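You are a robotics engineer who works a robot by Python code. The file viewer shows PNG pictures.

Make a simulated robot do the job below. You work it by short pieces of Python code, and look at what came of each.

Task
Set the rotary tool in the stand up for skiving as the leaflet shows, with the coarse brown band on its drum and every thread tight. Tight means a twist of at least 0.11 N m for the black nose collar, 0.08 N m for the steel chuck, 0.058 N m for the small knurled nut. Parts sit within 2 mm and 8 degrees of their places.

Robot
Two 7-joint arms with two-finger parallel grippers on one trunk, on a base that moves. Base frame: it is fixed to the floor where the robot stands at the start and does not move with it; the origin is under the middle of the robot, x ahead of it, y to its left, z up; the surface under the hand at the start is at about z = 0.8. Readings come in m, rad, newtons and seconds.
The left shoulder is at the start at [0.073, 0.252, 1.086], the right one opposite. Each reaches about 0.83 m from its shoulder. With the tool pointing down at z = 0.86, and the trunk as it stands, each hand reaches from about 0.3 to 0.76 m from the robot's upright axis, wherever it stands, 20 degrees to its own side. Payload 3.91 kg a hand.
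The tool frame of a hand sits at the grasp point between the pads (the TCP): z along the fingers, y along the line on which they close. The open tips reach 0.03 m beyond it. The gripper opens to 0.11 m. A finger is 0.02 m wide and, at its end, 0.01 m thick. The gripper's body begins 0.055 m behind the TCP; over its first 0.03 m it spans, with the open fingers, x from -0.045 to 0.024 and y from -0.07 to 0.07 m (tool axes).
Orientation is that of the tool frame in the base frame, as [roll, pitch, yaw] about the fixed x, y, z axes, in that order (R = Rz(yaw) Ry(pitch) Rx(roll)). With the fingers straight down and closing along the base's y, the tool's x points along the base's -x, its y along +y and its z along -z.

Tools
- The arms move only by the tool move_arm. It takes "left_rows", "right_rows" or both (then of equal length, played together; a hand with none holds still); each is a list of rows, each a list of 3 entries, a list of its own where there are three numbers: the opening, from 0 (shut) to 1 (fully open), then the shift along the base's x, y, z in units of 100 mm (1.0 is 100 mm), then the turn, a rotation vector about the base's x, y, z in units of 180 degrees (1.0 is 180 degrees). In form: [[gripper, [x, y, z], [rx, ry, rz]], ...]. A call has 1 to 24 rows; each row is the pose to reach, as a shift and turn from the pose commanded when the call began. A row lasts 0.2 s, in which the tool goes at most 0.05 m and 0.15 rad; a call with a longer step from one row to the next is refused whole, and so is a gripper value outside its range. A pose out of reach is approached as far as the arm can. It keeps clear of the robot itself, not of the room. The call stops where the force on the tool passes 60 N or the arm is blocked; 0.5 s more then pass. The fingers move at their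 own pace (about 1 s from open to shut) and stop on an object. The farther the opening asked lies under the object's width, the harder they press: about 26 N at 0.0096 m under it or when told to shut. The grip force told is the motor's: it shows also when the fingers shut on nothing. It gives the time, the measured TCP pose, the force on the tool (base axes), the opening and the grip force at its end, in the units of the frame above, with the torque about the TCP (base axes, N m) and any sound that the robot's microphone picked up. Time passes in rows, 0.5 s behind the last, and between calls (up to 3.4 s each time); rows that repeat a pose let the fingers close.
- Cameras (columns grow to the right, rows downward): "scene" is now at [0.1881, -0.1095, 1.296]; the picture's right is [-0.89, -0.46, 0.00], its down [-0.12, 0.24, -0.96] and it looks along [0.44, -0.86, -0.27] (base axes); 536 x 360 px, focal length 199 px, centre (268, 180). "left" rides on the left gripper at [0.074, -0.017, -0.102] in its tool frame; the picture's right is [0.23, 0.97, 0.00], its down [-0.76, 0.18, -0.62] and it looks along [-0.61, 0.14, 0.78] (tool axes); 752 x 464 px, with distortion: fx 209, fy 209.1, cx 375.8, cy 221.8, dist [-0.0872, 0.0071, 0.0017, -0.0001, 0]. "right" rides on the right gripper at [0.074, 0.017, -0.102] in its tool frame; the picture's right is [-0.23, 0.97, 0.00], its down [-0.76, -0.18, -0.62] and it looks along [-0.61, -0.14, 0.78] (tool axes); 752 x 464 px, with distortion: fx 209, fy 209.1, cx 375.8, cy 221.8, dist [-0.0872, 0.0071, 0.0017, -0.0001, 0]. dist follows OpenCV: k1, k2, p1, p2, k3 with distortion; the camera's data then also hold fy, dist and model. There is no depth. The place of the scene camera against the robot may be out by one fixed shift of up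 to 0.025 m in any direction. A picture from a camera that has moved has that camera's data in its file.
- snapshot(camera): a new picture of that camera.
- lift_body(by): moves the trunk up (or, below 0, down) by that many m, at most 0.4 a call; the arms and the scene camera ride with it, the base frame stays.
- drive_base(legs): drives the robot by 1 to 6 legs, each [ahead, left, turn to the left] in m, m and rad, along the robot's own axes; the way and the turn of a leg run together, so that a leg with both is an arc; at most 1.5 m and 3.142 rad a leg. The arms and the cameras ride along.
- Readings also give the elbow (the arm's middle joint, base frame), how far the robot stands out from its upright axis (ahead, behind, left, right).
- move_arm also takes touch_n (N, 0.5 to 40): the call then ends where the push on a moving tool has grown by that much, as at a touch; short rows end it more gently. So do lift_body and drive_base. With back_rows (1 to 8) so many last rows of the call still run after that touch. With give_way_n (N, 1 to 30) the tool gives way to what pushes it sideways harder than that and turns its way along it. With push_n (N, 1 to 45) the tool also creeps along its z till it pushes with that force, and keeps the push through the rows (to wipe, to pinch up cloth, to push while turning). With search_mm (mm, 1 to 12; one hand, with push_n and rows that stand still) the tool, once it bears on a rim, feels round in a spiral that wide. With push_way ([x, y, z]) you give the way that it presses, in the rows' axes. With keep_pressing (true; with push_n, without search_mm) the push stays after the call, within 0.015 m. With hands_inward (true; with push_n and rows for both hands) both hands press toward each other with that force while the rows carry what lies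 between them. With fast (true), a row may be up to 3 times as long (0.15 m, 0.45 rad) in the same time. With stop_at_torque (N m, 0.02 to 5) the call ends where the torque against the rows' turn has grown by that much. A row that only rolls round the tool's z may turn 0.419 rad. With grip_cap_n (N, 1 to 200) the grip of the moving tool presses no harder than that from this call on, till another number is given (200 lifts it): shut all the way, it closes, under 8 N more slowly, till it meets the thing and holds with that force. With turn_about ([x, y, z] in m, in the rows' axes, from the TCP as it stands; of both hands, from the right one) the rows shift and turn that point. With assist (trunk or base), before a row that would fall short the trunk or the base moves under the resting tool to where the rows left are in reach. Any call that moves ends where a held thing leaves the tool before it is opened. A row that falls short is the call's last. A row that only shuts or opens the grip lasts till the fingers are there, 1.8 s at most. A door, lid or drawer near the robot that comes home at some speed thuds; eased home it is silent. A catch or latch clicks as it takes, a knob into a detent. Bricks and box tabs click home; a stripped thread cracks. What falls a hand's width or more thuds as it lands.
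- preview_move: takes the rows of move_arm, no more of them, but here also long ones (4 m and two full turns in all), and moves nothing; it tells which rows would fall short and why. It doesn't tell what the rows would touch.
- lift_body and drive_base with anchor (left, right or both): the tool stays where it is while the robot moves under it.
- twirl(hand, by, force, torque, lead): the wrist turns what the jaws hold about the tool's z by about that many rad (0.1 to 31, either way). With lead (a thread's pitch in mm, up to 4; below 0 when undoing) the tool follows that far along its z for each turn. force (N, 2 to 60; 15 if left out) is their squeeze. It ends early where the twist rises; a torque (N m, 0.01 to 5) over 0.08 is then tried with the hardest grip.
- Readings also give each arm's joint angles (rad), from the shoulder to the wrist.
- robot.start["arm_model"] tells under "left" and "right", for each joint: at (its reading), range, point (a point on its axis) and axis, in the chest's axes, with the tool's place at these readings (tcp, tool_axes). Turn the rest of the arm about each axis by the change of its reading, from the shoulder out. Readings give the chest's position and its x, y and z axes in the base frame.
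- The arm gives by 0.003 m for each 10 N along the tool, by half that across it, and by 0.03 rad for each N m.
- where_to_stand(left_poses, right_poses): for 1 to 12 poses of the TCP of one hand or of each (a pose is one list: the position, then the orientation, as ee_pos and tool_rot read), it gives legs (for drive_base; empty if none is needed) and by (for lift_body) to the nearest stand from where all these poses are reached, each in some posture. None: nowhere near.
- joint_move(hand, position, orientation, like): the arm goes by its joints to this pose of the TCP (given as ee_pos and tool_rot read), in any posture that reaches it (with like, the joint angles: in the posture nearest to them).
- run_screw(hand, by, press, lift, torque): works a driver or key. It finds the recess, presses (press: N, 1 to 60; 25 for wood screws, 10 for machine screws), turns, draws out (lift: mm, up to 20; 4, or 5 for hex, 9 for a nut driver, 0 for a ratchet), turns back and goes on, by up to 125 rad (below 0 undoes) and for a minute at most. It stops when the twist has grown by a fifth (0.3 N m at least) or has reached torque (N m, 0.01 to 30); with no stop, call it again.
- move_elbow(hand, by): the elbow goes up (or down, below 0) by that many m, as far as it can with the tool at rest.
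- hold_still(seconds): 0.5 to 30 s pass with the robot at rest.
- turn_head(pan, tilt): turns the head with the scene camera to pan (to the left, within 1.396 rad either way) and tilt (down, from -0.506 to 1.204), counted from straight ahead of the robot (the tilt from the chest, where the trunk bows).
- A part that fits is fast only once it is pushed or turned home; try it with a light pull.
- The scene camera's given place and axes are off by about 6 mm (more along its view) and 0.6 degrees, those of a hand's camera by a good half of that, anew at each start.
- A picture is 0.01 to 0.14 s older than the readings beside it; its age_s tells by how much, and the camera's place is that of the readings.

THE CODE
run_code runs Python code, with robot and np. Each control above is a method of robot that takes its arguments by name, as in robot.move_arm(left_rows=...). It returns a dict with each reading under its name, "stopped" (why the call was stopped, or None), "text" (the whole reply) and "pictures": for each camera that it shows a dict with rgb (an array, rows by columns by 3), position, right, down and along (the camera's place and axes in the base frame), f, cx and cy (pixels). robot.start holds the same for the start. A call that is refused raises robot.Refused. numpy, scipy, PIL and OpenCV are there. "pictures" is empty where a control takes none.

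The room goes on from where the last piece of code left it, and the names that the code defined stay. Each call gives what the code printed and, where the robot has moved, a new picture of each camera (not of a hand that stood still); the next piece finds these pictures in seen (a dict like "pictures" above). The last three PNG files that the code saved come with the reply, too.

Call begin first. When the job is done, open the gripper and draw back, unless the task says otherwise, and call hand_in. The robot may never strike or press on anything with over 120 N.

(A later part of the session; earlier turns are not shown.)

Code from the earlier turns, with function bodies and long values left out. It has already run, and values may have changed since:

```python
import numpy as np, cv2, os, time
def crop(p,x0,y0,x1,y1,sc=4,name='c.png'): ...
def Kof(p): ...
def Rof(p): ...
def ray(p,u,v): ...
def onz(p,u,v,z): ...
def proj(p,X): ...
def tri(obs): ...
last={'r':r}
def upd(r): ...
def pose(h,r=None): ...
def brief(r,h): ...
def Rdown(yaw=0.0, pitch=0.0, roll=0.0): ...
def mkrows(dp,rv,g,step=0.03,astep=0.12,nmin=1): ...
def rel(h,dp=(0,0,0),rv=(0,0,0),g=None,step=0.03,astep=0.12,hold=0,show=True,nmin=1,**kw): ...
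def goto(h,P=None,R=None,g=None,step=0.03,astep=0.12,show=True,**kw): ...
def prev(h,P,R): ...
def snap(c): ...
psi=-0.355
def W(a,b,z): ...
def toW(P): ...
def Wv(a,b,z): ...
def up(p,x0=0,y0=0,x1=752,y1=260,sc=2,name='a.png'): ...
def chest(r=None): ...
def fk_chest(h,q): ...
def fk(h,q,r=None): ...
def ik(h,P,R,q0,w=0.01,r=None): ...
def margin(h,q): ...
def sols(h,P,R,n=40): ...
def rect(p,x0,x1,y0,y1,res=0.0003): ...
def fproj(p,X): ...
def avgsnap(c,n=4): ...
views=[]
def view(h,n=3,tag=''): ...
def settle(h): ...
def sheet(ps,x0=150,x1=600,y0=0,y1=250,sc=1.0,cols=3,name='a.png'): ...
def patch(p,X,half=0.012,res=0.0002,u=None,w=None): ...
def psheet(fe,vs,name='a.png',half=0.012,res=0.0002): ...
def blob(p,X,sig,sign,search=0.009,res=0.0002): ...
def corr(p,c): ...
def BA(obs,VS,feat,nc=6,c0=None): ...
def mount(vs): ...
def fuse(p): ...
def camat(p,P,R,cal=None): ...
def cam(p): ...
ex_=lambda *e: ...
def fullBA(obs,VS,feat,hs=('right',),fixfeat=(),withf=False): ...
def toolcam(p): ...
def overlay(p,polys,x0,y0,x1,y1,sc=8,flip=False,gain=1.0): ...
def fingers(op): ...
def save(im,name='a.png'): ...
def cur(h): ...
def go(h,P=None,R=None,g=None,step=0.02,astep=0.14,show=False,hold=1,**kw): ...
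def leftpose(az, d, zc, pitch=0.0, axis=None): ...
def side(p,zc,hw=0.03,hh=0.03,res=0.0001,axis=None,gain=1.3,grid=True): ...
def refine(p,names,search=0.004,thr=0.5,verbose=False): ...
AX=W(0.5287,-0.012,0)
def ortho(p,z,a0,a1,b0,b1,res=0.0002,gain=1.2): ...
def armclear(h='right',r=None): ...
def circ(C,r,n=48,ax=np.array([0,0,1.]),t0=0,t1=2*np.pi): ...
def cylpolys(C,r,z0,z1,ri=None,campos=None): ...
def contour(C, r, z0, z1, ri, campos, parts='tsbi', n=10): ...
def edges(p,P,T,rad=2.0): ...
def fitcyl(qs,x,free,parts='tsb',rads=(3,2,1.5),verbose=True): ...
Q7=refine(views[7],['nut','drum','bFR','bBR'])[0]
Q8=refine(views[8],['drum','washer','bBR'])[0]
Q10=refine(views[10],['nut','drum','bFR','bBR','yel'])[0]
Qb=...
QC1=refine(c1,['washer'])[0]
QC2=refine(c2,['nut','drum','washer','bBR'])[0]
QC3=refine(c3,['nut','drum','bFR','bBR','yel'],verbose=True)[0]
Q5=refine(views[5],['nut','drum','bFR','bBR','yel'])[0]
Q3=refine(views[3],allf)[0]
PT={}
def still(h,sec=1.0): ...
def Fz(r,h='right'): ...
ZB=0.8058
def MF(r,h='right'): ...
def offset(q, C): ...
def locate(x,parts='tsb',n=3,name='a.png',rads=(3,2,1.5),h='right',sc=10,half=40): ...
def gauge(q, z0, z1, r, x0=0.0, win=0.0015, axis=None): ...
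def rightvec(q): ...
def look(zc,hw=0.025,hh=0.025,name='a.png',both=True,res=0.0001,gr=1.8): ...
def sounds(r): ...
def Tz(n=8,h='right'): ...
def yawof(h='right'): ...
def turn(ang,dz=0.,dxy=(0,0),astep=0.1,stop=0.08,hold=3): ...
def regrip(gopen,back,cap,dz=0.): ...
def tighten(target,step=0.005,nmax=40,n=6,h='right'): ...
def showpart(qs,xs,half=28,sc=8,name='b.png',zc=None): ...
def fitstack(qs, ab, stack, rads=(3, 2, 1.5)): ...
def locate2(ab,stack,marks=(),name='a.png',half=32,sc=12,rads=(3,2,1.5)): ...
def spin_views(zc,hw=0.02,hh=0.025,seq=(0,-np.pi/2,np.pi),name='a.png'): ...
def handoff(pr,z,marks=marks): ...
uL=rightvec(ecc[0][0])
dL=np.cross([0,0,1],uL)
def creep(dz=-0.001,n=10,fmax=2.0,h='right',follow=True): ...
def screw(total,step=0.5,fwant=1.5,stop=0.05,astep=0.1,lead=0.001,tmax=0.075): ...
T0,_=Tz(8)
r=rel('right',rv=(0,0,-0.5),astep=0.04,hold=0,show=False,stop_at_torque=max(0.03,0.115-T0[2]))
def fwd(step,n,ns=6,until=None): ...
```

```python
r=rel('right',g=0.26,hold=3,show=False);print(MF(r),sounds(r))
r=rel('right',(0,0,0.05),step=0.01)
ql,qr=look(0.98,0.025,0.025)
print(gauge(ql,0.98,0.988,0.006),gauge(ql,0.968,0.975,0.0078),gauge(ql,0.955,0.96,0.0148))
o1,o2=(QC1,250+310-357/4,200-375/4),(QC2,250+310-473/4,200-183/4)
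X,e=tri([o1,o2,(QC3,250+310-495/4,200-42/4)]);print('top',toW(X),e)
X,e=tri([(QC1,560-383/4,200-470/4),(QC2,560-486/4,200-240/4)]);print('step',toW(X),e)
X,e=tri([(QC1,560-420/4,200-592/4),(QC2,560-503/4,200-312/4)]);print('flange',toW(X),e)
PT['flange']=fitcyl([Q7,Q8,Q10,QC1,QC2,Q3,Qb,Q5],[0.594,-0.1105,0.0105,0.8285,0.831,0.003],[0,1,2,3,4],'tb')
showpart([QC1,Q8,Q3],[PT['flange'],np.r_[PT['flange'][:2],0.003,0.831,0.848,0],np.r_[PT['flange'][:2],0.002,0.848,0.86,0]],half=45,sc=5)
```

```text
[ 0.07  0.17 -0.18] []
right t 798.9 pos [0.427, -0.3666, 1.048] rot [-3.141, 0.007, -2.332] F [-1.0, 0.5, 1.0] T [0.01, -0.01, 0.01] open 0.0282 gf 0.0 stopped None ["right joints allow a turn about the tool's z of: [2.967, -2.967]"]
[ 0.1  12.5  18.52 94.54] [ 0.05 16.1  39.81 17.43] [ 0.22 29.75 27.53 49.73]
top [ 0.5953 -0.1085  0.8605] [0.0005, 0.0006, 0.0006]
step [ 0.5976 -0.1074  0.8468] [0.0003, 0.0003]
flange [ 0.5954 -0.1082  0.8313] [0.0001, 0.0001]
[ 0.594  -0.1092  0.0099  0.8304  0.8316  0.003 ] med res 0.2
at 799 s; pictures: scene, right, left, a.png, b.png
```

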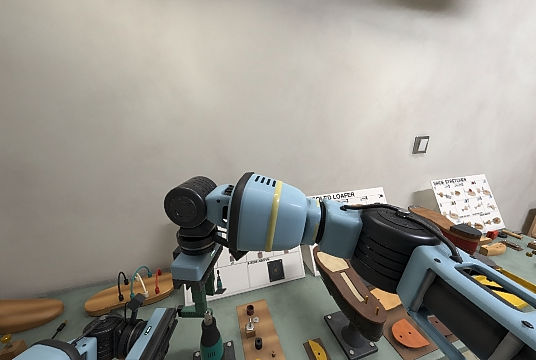

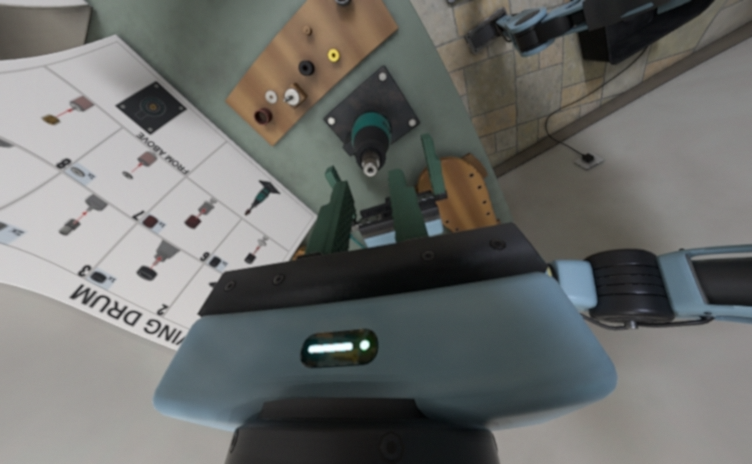

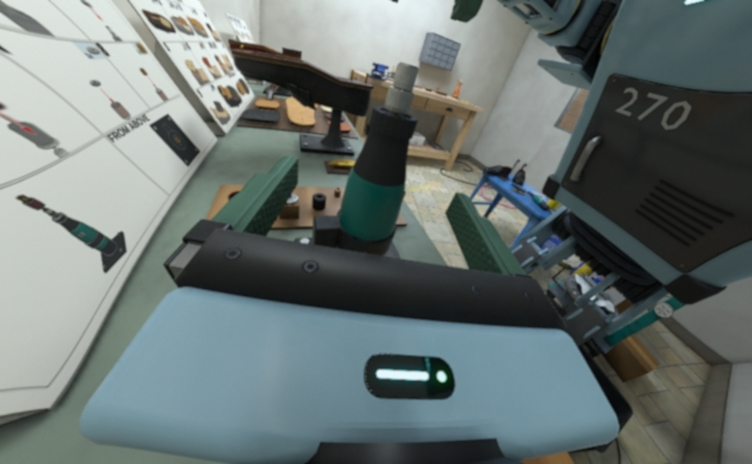

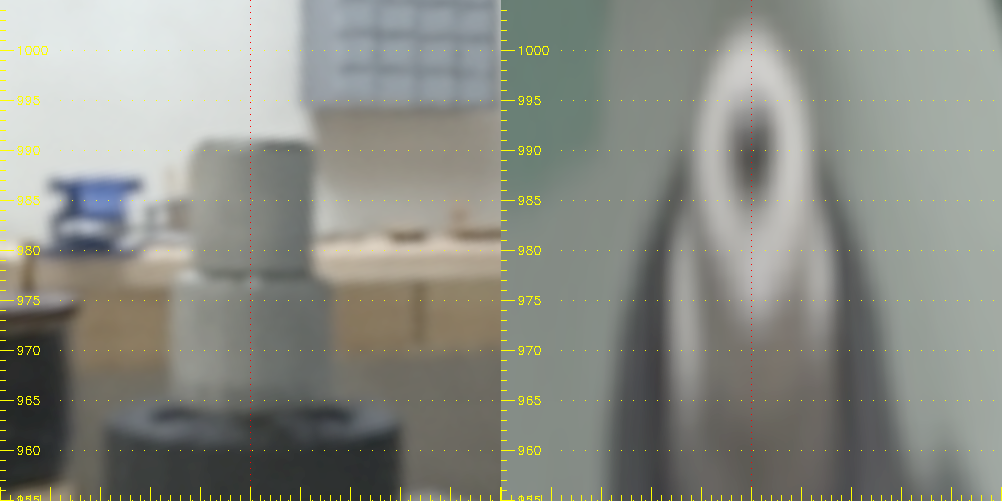

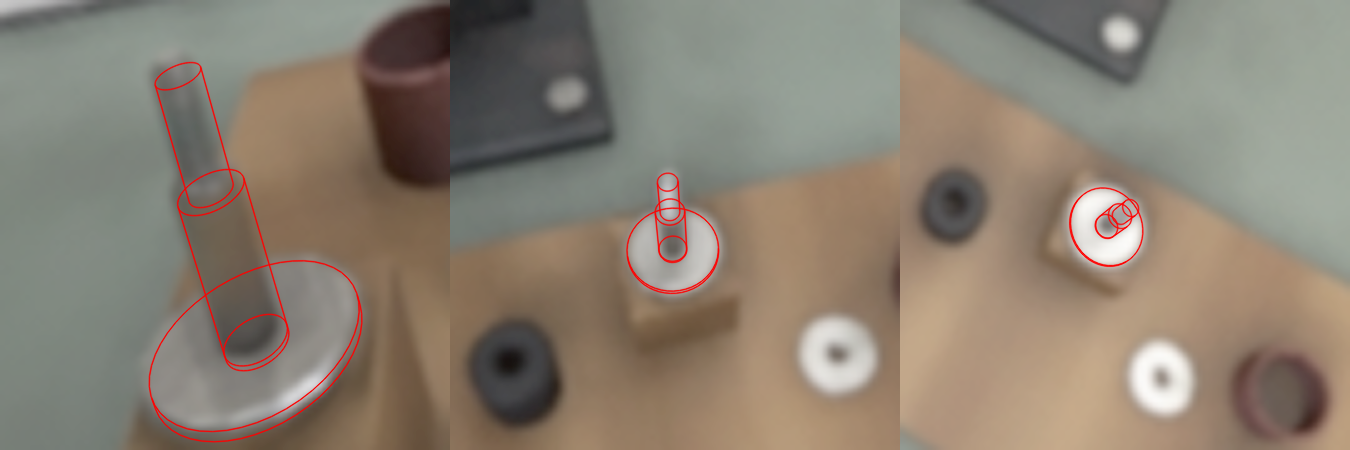

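```python
mand=[(0.0101,0.8300,0.8318,0,'tb'),(0.003,0.836,0.848,0,'s'),(0.002,0.848,0.8608,0,'s')]
r=go('right',W(0.57,-0.11,1.05),Rdown(psi+1.57),g=0.25)
r=go('right',W(0.5945,-0.109,0.93),Rdown(psi+1.57))
r=go('right',W(0.5945,-0.109,0.898),Rdown(psi+1.57),show=True,step=0.01,touch_n=3);armclear()
d,q,ab=locate2([0.5945,-0.109],mand,['washer','drum','nut'])
```

```text
right t 804.3 pos [0.4544, -0.4806, 0.8981] rot [-3.139, -0.005, -1.926] F [0.8, 0.4, 0.2] T [0.0, -0.01, 0.01] open 0.0274 gf 0.0 stopped None ["right joints allow a turn about the tool's z of: [3.665, -2.269]"]
q [1.819, 0.298, -1.56, 1.152, 1.443, -1.477, -0.712] elbow [ 0.3717 -0.3206  1.1213] forearm axis to shoe axis 0.195
part [ 0.5942 -0.109 ] res 0.28 TCP [ 0.5942 -0.1092  0.8978] tilt [ 0.0011 -0.0029] offset mm (bench) [-0.14  0.38  0.  ]
at 804 s; pictures: scene, right, left, a.png
```

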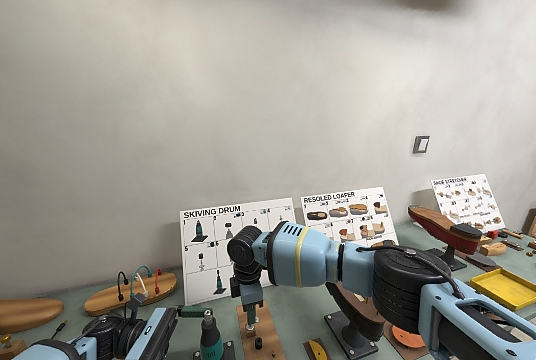

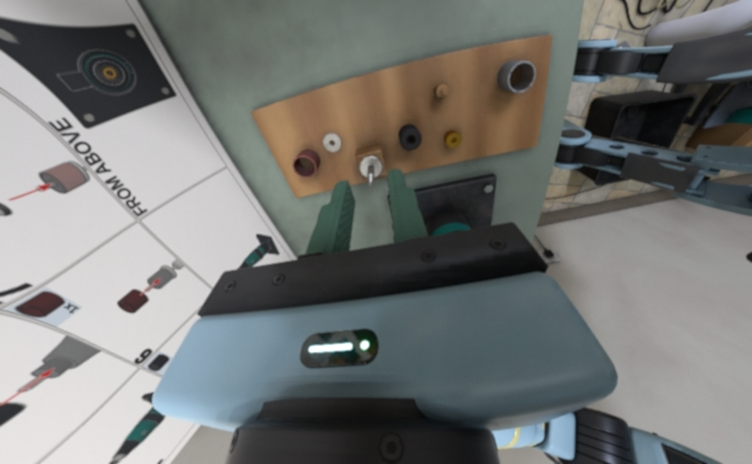

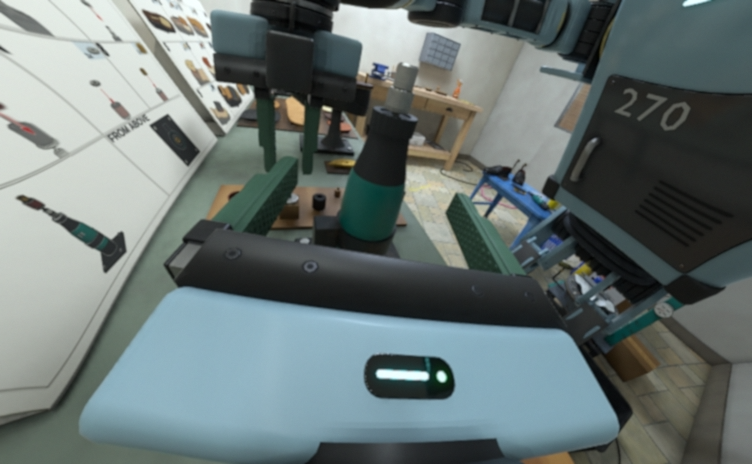

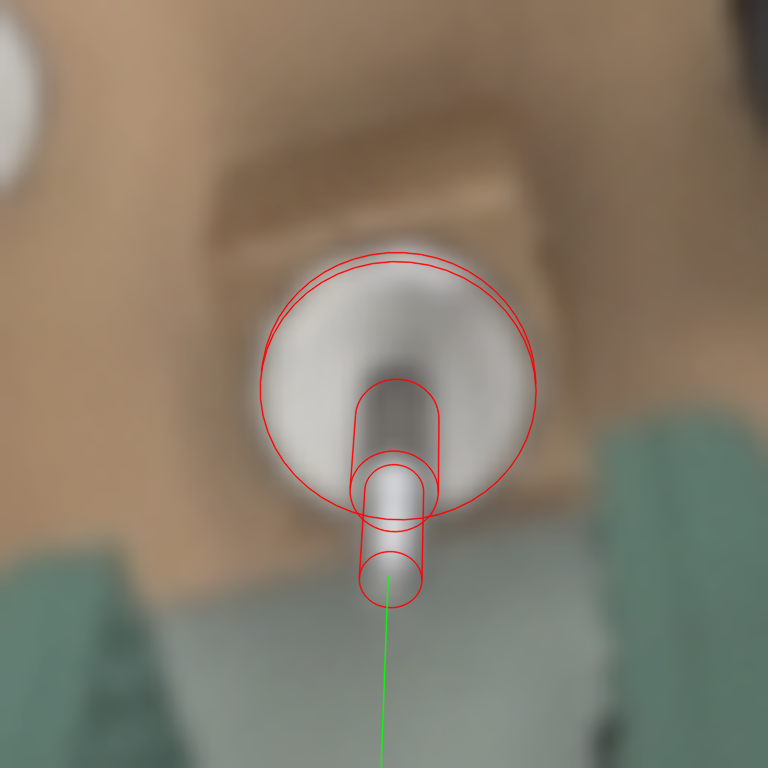

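```python
r=rel('right',d*0.7+[0,0,-0.032],g=0.25,step=0.005,touch_n=3,hold=2)
d,q,ab=locate2(ab,mand,['drum','nut'])
r=rel('right',d*0.7,g=0.115,hold=3)
r=creep(-0.0007,n=9,fmax=1.5,follow=False)
```

```text
right t 806.3 pos [0.457, -0.4808, 0.8655] rot [-3.139, -0.004, -1.926] F [-0.6, 0.3, 0.8] T [0.03, 0.0, 0.03] open 0.0274 gf 0.1 stopped None ["right joints allow a turn about the tool's z of: [3.84, -2.269]"]
part [ 0.5946 -0.1089] res 0.12 TCP [ 0.5947 -0.1085  0.8673] tilt [ 0.0017 -0.0032] offset mm (bench) [-0.16 -0.35  0.  ]
right t 807.5 pos [0.4571, -0.4808, 0.8655] rot [-3.139, -0.004, -1.926] F [-0.8, -0.6, 0.7] T [-0.02, 0.02, -0.02] open 0.0124 gf 0.0 stopped None ["right joints allow a turn about the tool's z of: [3.84, -2.269]"]
-0.7 [-0.18  0.11  0.  ] [-0.02, 0.02, -0.02] z 0.8654 0.8661  
-1.4 [ 0.24 -0.24  0.18] [-0.03, 0.0, -0.01] z 0.8655 0.8661  
-2.1 [-0.17  0.04 -0.28] [0.0, -0.05, 0.0] z 0.8641 0.8649  
-2.8 [ 0.17  0.15 -0.08] [-0.01, 0.01, 0.01] z 0.8626 0.8631  
-3.5 [-0.13 -0.31 -0.04] [-0.01, 0.0, 0.02] z 0.8618 0.8622  
-4.2 [ 0.4   0.1  -0.29] [-0.01, -0.02, -0.02] z 0.8618 0.8622  
-4.9 [-0.29  0.1   2.15] [0.0, 0.0, 0.0] z 0.8624 0.8626
at 815 s; pictures: scene, right, a.png
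```

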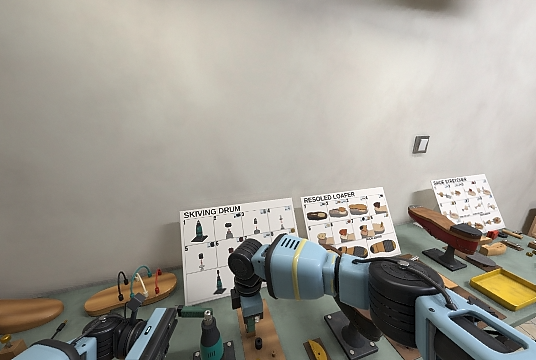

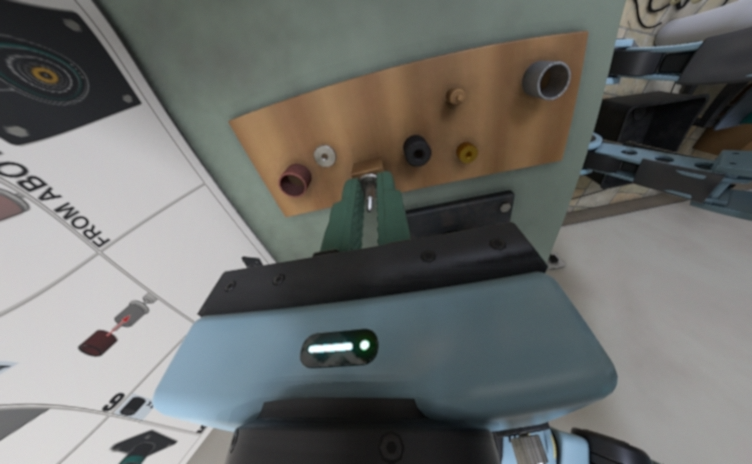

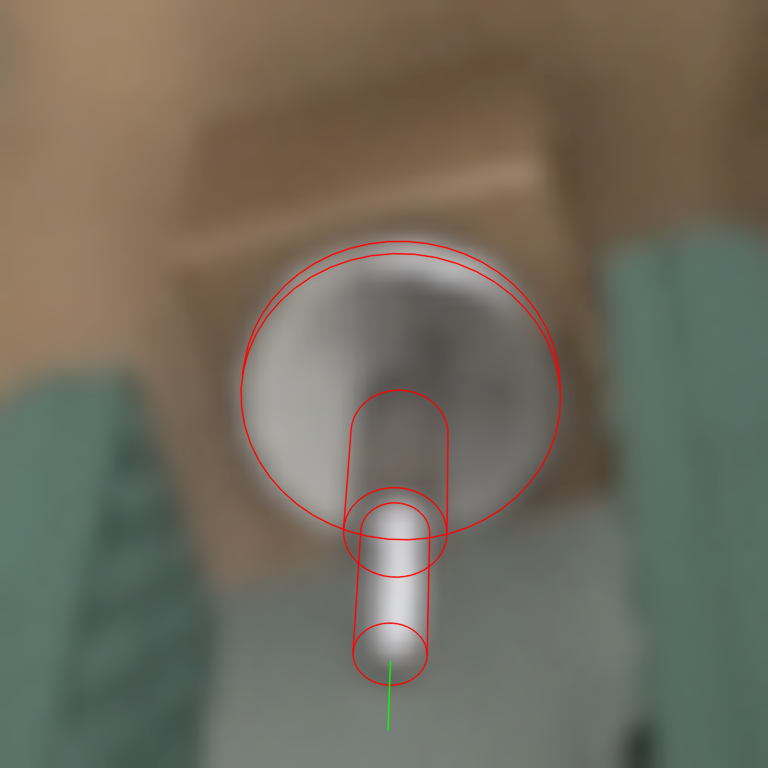

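```python
r=rel('right',(0,0,0.0007),hold=3,show=False);print(MF(r))
r=rel('right',g=0.0,hold=5);print(MF(r))
for i in range(5):
    f=MF(r);dxy=np.clip(f[:2]/9000,-0.0003,0.0003)*(np.linalg.norm(f[:2])>0.6)
    r=rel('right',(dxy[0],dxy[1],0.003),hold=3,show=False,step=0.002);print(MF(r),r['stopped'],sounds(r))
    if abs(MF(r)[2])>6: break
else:
    r=rel('right',(0,0,0.03),step=0.005,touch_n=5)
```

```text
[ 0.21 -0.19  0.46]
right t 817.7 pos [0.4555, -0.4807, 0.8626] rot [-3.139, -0.004, -1.926] F [-0.4, 0.0, 0.8] T [0.0, 0.0, 0.0] open 0.0047 gf 26.2 stopped None ["right joints allow a turn about the tool's z of: [3.84, -2.269]"]
[ 0.07 -0.15  0.49]
[ 0.    0.36 -0.13] None []
[ 0.45 -0.1   0.05] None []
[-0.07 -0.27  0.  ] None []
[-0.15 -0.09  0.09] None []
[ 0.78  0.3  -0.09] None []
right t 824.8 pos [0.4561, -0.4806, 0.9062] rot [-3.139, -0.004, -1.926] F [0.1, 0.4, -0.6] T [0.0, -0.01, 0.04] open 0.0047 gf 25.8 stopped None ["right joints allow a turn about the tool's z of: [3.665, -2.269]"]
at 825 s; pictures: scene, right
```

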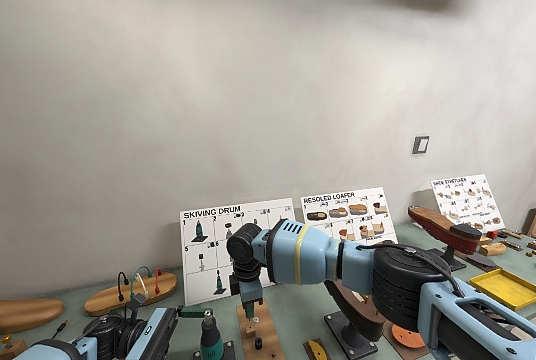

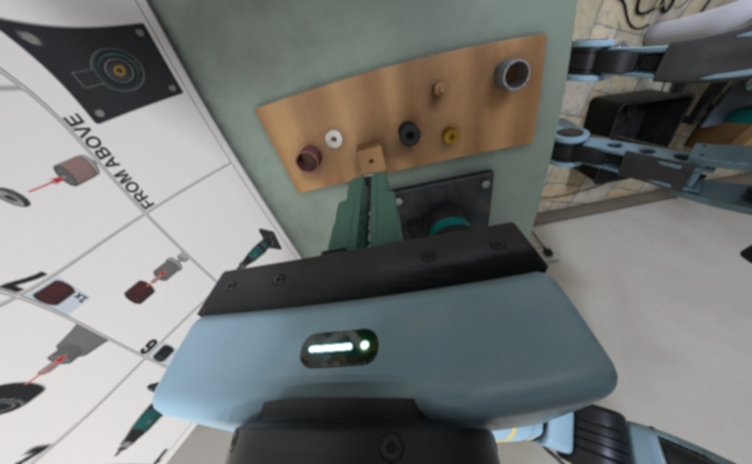

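```python
r=rel('left',(0,0,0.018),step=0.01,hold=1)
r=go('right',W(0.5945,-0.109,1.08),Rdown(psi+1.57),step=0.025)
r=go('right',AX+[0,0,1.058],Rdown(psi+1.27),show=True,step=0.015)
ecc=spin_views(1.008,0.02,0.025)
for pl,pr in ecc: handoff(pr,1.0); print(gauge(pl,0.98,0.988,0.006),gauge(pl,0.955,0.96,0.0148))
```

```text
left t 825.6 pos [0.4536, -0.3329, 0.9343] rot [1.607, -1.568, -0.688] F [-0.1, 0.2, -0.3] T [-0.01, 0.01, -0.03] open 0.1101 gf 0.0 stopped None ["left joints allow a turn about the tool's z of: [1.396, -5.236]"]
right t 829.8 pos [0.4264, -0.3658, 1.0595] rot [-3.142, 0.003, -2.224] F [-1.0, 0.7, 0.0] T [0.02, 0.0, 0.03] open 0.0047 gf 25.7 stopped None ["right joints allow a turn about the tool's z of: [3.142, -2.793]"]
yaw 1.27
yaw -0.30
yaw 2.84
yaw 1.27 5 TCP [ 0.527  -0.0108  1.0594] to axis mm [ 1.62 -1.38  0.  ] along left-right -2.04 depth 0.59 tilt [0.0032 0.0027]
[ 0.38 12.95 55.18  5.96] [ 0.25 29.7  71.35 84.14]
yaw -0.30 5 TCP [ 0.5281 -0.0121  1.0587] to axis mm [0.56 0.46 0.  ] along left-right -0.32 depth -0.65 tilt [-0.0012 -0.0066]
[ 0.4  12.8  54.62  5.94] [ 0.32 29.75 70.09 70.31]
yaw 2.84 6 TCP [ 0.5266 -0.0122  1.0587] to axis mm [ 2.31 -0.31  0.  ] along left-right -2.24 depth -0.66 tilt [-0.0006  0.0097]
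[ 0.68 13.15 54.17  7.01] [ 0.4  29.7  68.24 80.82]
at 834 s; pictures: scene, right, left, a.png
```

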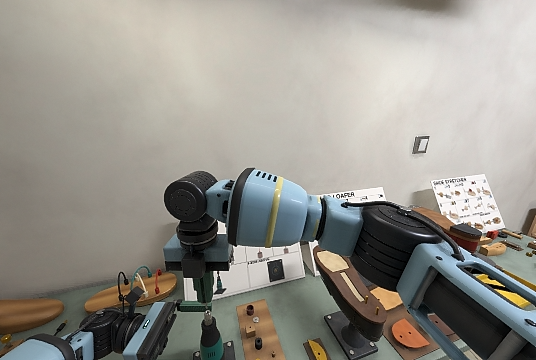

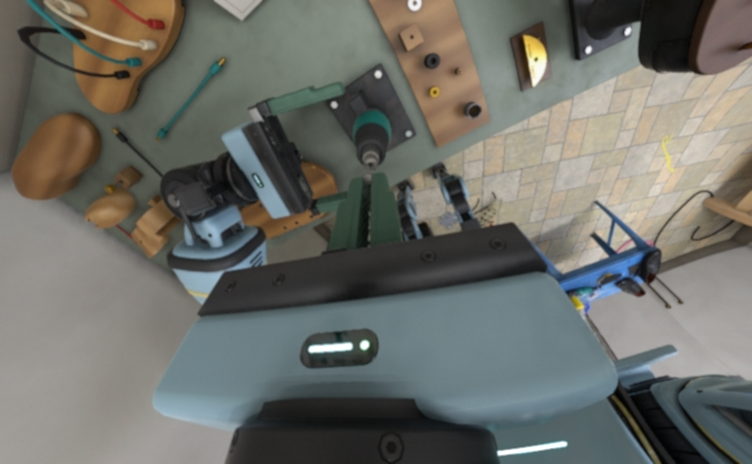

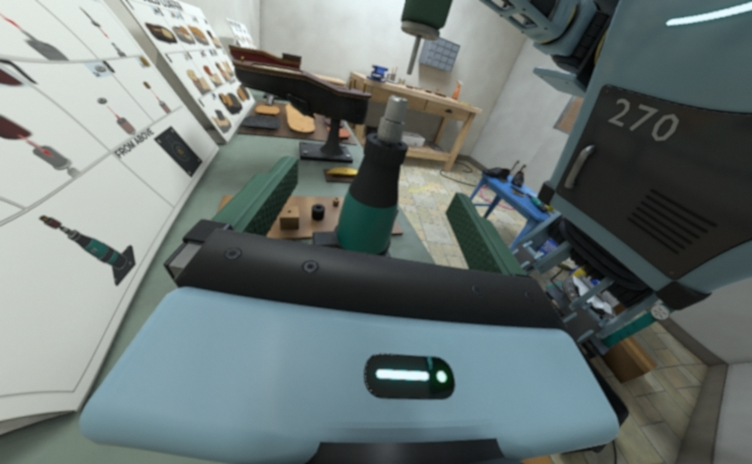

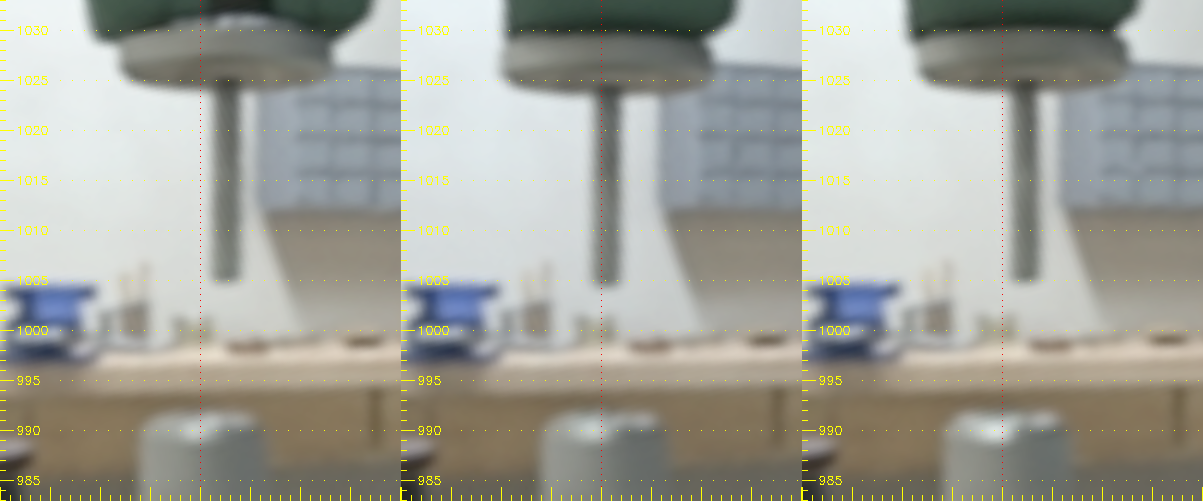

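```python
def square(frac=1.0):
    P,R=cur('right'); z=R[:,2]; return frac*np.cross(z,[0,0,-1])
rv=square(0.8);print(rv)
shift=-uL*0.0021-dL*0.00066-np.cross(rv,[0,0,-0.054])*0.5
r=rel('right',shift+[0,0,-0.010],rv=rv,step=0.004,hold=3,touch_n=3)
ql,qr=look(1.0,0.02,0.02,gr=1.4)
print('shank',gauge(ql,0.997,1.002,0.0016,0,0.001),gauge(ql,1.004,1.012,0.0016,0,0.001),'collar',gauge(ql,0.955,0.96,0.0148));d,q=handoff(views[-1],0.993)
```

```text
[-0.008  -0.0003 -0.    ]
right t 835.5 pos [0.4278, -0.3671, 1.0501] rot [3.139, 0.0, -0.654] F [0.4, -0.4, -1.2] T [0.0, 0.04, -0.02] open 0.0047 gf 26.2 stopped None ["right joints allow a turn about the tool's z of: [4.712, -1.222]"]
shank [  0.37   2.55  59.5  108.8 ] [  0.27   2.75 127.09 143.96] collar [ 0.25 29.7  66.85 81.43]
yaw 2.84 7 TCP [ 0.5287 -0.0115  1.0487] to axis mm [ 0.04 -0.36  0.  ] along left-right -0.18 depth 0.31 tilt [-0.0004 -0.0016]
at 836 s; pictures: scene, right, left, a.png
```

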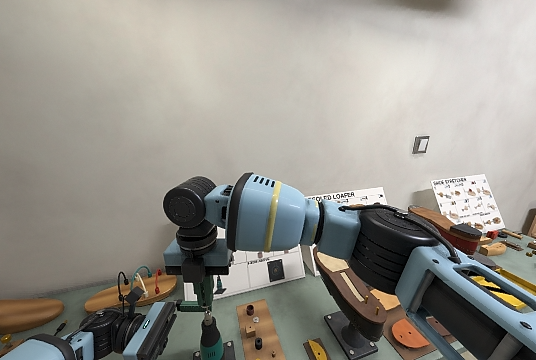

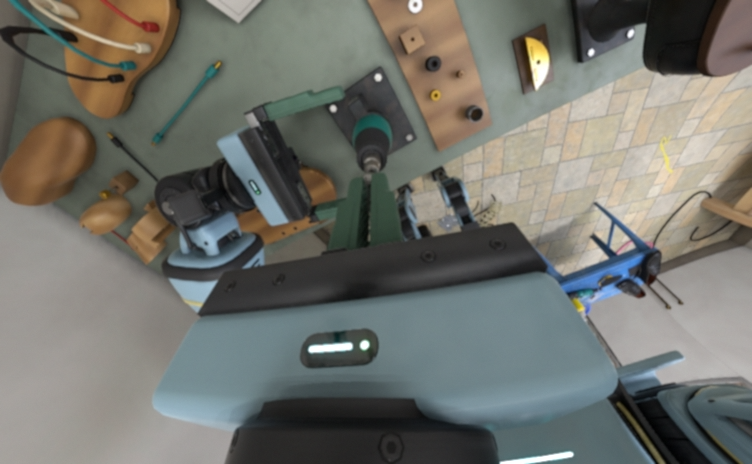

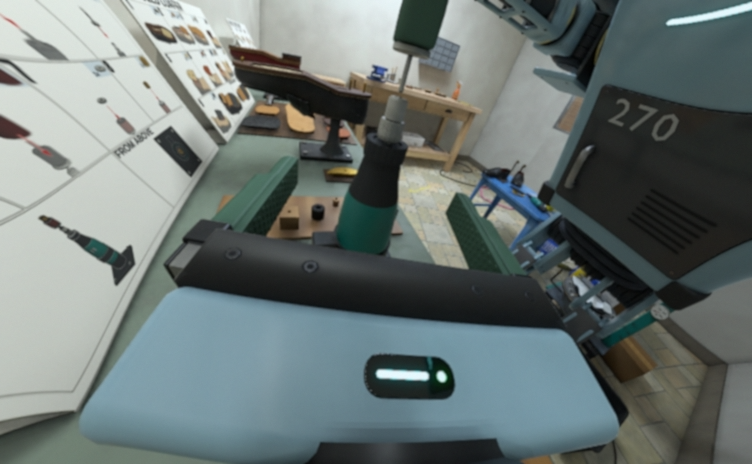

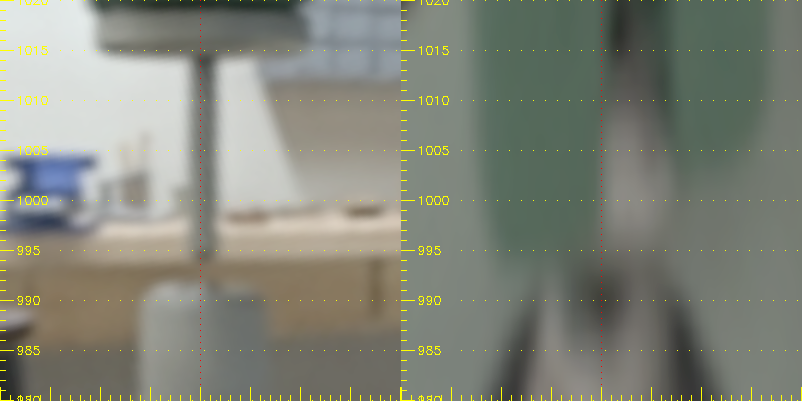

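```python
r=rel('right',dL*0.0002,hold=1,show=False)
r=creep(-0.001,n=22,fmax=3.0)
ql,qr=look(0.998,0.02,0.02,both=False)
```

```text
-1.0 [ 0.08  0.32 -0.37] [-0.02, -0.02, -0.02] z 1.0474 1.0482  
-2.0 [ 0.13 -0.04 -0.31] [0.02, 0.0, 0.03] z 1.0466 1.0477  
-3.0 [-0.23  0.24 -0.02] [0.0, -0.02, -0.01] z 1.0457 1.0467  
-4.0 [-0.32  0.41 -0.18] [0.01, 0.02, -0.01] z 1.0444 1.0454  
-5.0 [-0.17 -0.26  0.35] [-0.04, 0.02, 0.01] z 1.043 1.0445  
-6.0 [-0.12 -0.01 -0.23] [-0.02, 0.01, 0.0] z 1.043 1.0445  
-7.0 [ 0.26 -0.42 -0.21] [-0.01, -0.05, 0.01] z 1.0429 1.044  
-8.0 [0.87 0.12 0.46] [0.03, 0.0, -0.05] z 1.0399 1.0415  
-9.0 [-0.22  0.01 -0.12] [-0.01, -0.02, -0.01] z 1.0412 1.0405  
-10.0 [-0.02  0.07 -0.05] [0.02, -0.02, 0.02] z 1.0385 1.04  
-11.0 [ 0.3   0.21 -0.31] [0.02, 0.0, 0.02] z 1.0371 1.0384  
-12.0 [-0.98  1.06  0.45] [0.03, 0.04, -0.03] z 1.0371 1.0375  
-13.0 [0.02 0.58 0.16] [0.02, 0.02, -0.02] z 1.0366 1.0359  
-14.0 [-0.07  0.14 -0.04] [-0.01, -0.01, 0.0] z 1.034 1.0354  
-15.0 [ 0.19  0.01 -0.37] [0.01, -0.01, 0.02] z 1.033 1.0341  
-16.0 [-0.27  0.42  1.81] [0.03, -0.01, 0.05] z 1.0332 1.0345  ['heard: snap']
-17.0 [ 0.37 -0.37  4.51] [-0.01, 0.01, 0.01] z 1.0332 1.0346
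at 855 s; pictures: scene, right, a.png
```

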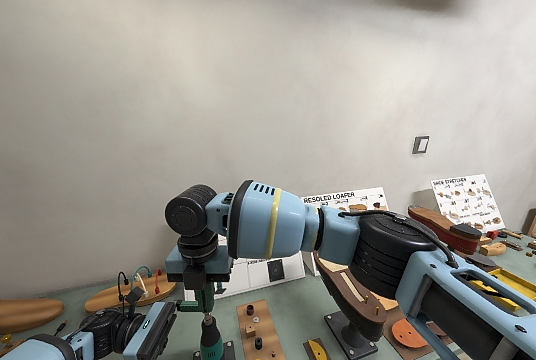

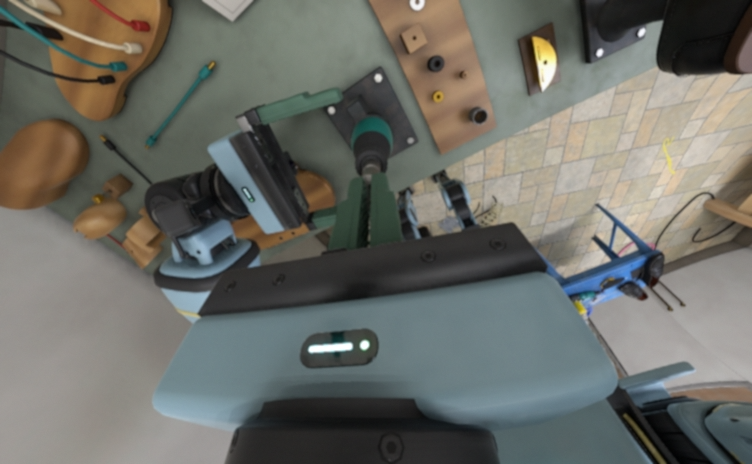

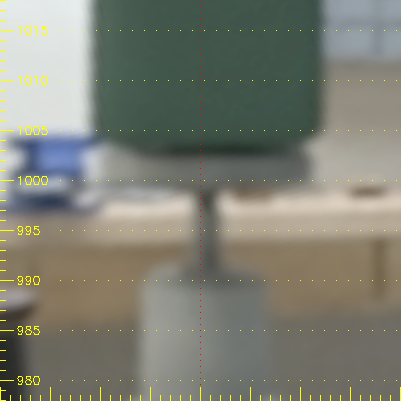

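```python
r=creep(-0.001,n=4,fmax=9.0)
ql1=cam(view('left',4))
for i in range(9):
    r=rel('right',(0,0,0.001),hold=4,show=False);print(MF(r),r['right_ee_pos'][2],sounds(r))
    if MF(r)[2]<-1.8 or sounds(r): break
ql2=cam(view('left',4))
save(np.hstack([side(ql1,0.998,0.02,0.02),side(ql2,0.998,0.02,0.02)]))
```

```text
-1.0 [ 0.23 -0.27  6.2 ] [-0.01, 0.01, 0.01] z 1.0332 1.0347  
-2.0 [ 0.01 -0.48  7.97] [0.0, 0.01, -0.02] z 1.0332 1.0347  
-3.0 [-0.01 -0.66  8.29] [-0.04, 0.02, -0.02] z 1.0332 1.0347  
-4.0 [ 0.16 -0.91 12.27] [0.02, 0.03, 0.0] z 1.0332 1.0333  
[ 0.13 -0.91  9.73] 1.0332 []
[ 0.36 -0.44  7.61] 1.0332 []
[1.57 0.98 5.68] 1.0332 []
[1.56 1.1  5.85] 1.0332 []
[1.95 1.67 2.08] 1.0332 []
[0.41 0.42 0.03] 1.0332 []
[-0.26  0.01 -2.53] 1.0332 []
at 867 s; pictures: scene, a.png
```

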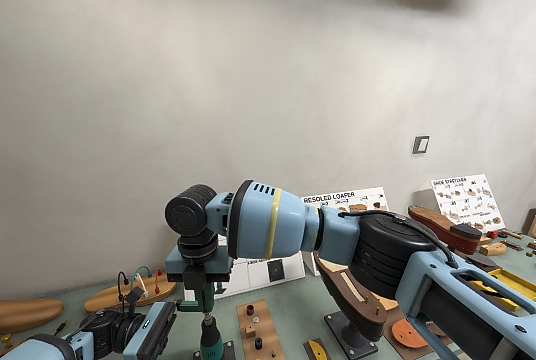

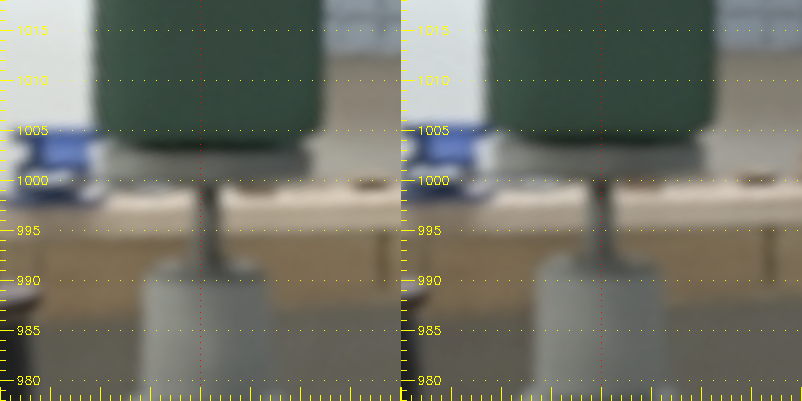

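```python
r=rel('right',(0,0,-0.001),hold=3,show=False);print(MF(r))
r=rel('right',g=0.3,hold=3,show=False);print(MF(r),sounds(r))
r=rel('right',(0,0,0.06),step=0.01)
r=rel('left',(0,0,0.012),step=0.01,hold=1)
ql,qr=look(1.012,0.02,0.03,name='b.png',gr=1.4)
print('top',gauge(ql,1.024,1.03,0.002,0,0.001),'shaft',gauge(ql,1.008,1.018,0.003,0,0.001),'collar',gauge(ql,0.955,0.96,0.0148))
drum=[(0.0092,ZB,0.8233,0.003,'tsb')]
r=go('right',W(0.555,-0.123,1.09),Rdown(psi+1.57))
r=go('right',W(0.5557,-0.123,0.90),Rdown(psi+1.57),step=0.025)
r=go('right',W(0.5557,-0.123,0.868),Rdown(psi+1.57),show=True,step=0.01,touch_n=3);armclear()
d,q,ab=locate2([0.5557,-0.123],drum,['washer','drum','nut'])
```

```text
[ 1.21  1.62 -0.8 ]
[ 0.18  0.12 -0.12] []
right t 870.7 pos [0.4282, -0.3685, 1.0939] rot [-3.141, -0.001, -0.652] F [-0.2, -0.3, -0.1] T [0.01, 0.01, -0.03] open 0.0325 gf 0.0 stopped None ["right joints allow a turn about the tool's z of: [4.712, -1.222]"]
left t 871.5 pos [0.4543, -0.3324, 0.9477] rot [1.541, -1.569, -0.622] F [-0.2, 1.2, -0.3] T [0.01, -0.01, -0.04] open 0.1101 gf 0.1 stopped None ["left joints allow a turn about the tool's z of: [1.396, -5.236]"]
top [ -0.35   3.3  137.13 158.1 ] shaft [ -0.3    5.7   82.38 103.7 ] collar [ -0.58  29.55 116.43 128.61]
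right t 877.9 pos [0.4148, -0.4816, 0.8653] rot [-3.134, 0.001, -1.921] F [-0.1, 0.3, 0.2] T [0.01, -0.02, -0.01] open 0.0325 gf 0.1 stopped None ["right joints allow a turn about the tool's z of: [3.665, -2.269]"]
q [1.751, 0.41, -1.583, 1.36, 1.388, -1.428, -0.609] elbow [ 0.3578 -0.3574  1.1036] forearm axis to shoe axis 0.168
part [ 0.5558 -0.1222] res 0.11 TCP [ 0.5555 -0.1235  0.8661] tilt [ 0.007  -0.0016] offset mm (bench) [-0.04  1.24  0.  ]
at 878 s; pictures: scene, right, left, b.png, a.png
```

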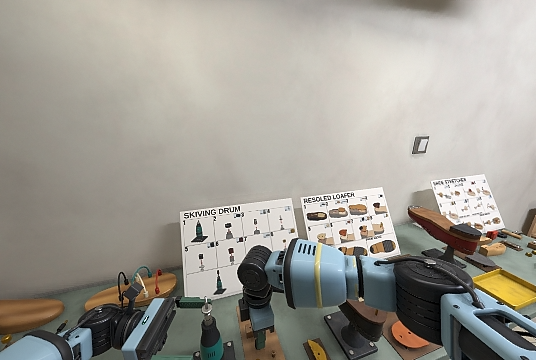

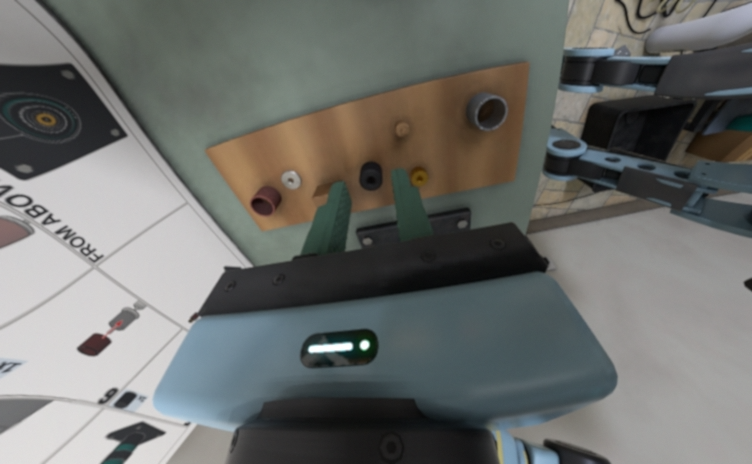

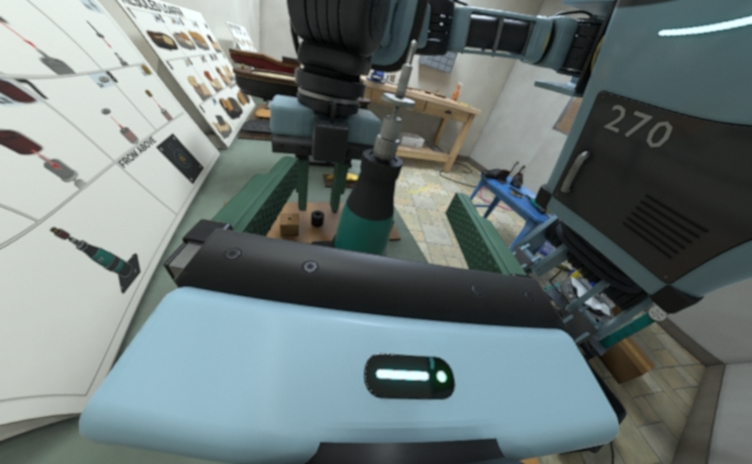

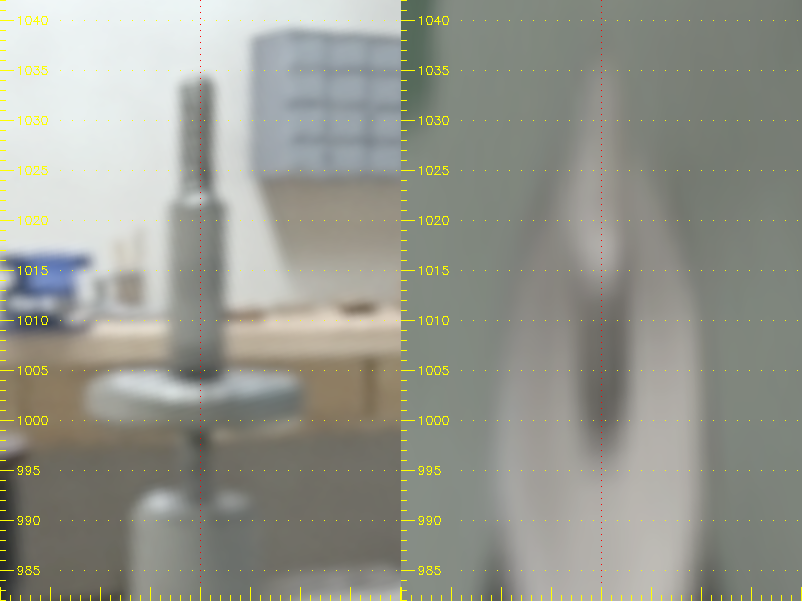

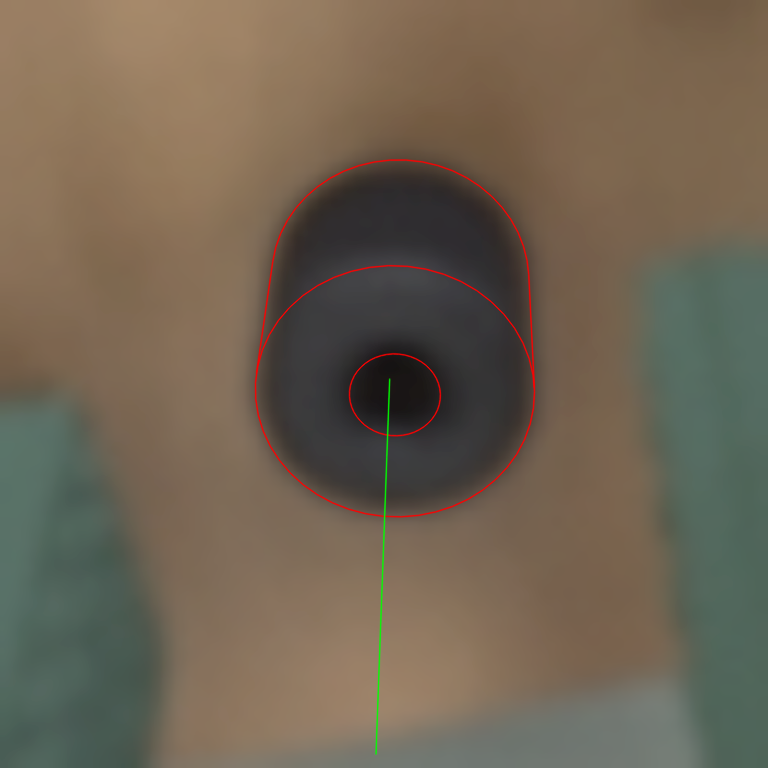

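```python
save(np.vstack([ortho(Q8,0.8288,0.53,0.63,-0.14,-0.09,0.0001),ortho(Q10,0.8288,0.53,0.63,-0.14,-0.09,0.0001)]))
```

```text
at 878 s; pictures: a.png
```

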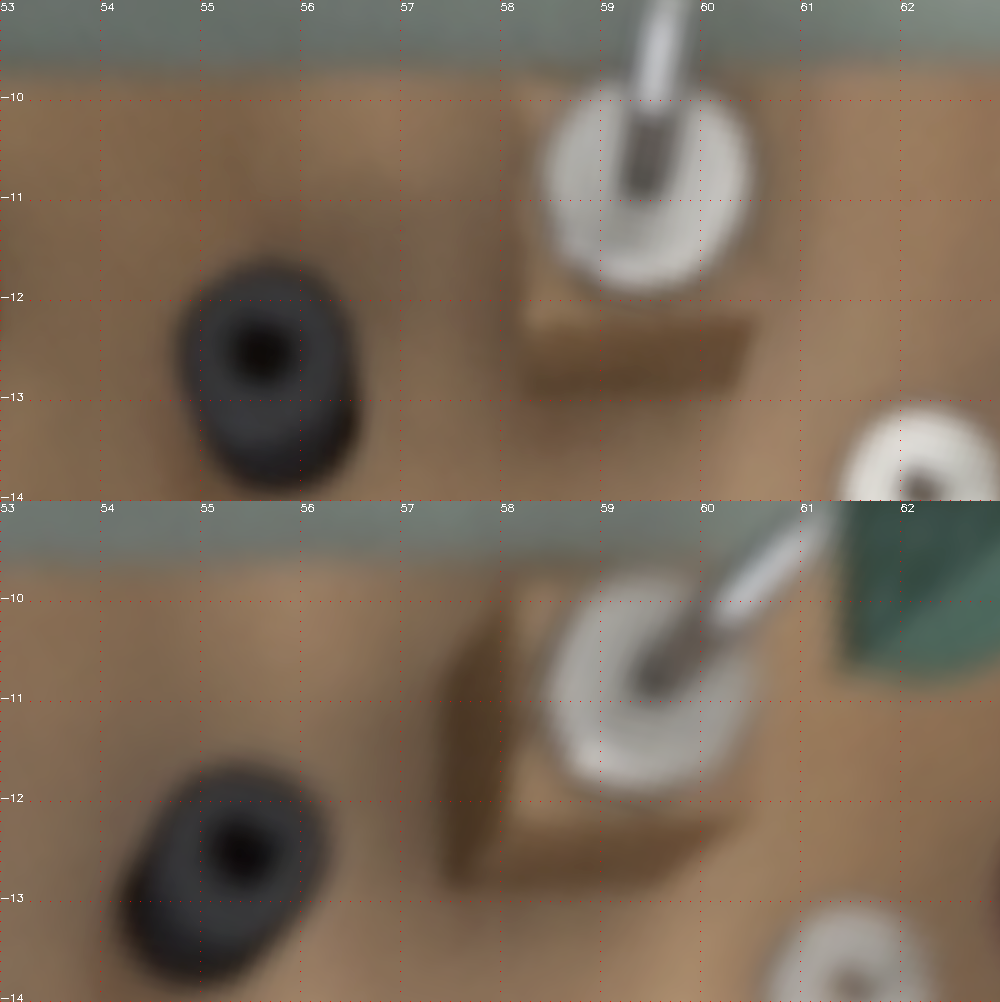

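```python
rv=square(0.8)
r=rel('right',d-np.cross(rv,[0,0,-0.043])+[0,0,-0.008],rv=rv,g=0.22,step=0.004,hold=3,touch_n=3)
d,q,ab=locate2(ab,drum,['washer','drum','nut'],name=None)
r=rel('right',d*0.8+[0,0,ZB+0.0365-q['Pf'][2]],step=0.003,hold=2,touch_n=2.5)
d,q,ab=locate2(ab,[(0.0092,ZB,0.8233,0.003,'tb')],['washer','drum','nut'])
```

```text
right t 879.3 pos [0.4146, -0.4803, 0.8586] rot [3.14, 0.004, -1.923] F [-0.7, 0.0, -0.4] T [0.01, 0.0, -0.01] open 0.0246 gf 0.1 stopped None ["right joints allow a turn about the tool's z of: [3.665, -2.269]"]
part [ 0.556  -0.1222] res 0.11 TCP [ 0.5566 -0.122   0.8582] tilt [-0.0001  0.0035] offset mm (bench) [-0.51 -0.32  0.  ]
right t 881.1 pos [0.4136, -0.4816, 0.8414] rot [3.14, 0.004, -1.923] F [0.6, 0.6, 0.6] T [0.03, -0.01, -0.03] open 0.0246 gf 0.0 stopped None ["right joints allow a turn about the tool's z of: [3.665, -2.269]"]
part [ 0.5561 -0.1219] res 0.15 TCP [ 0.5559 -0.1224  0.8425] tilt [-0.0003  0.0047] offset mm (bench) [0.21 0.33 0.  ]
at 881 s; pictures: scene, right, left, a.png
```

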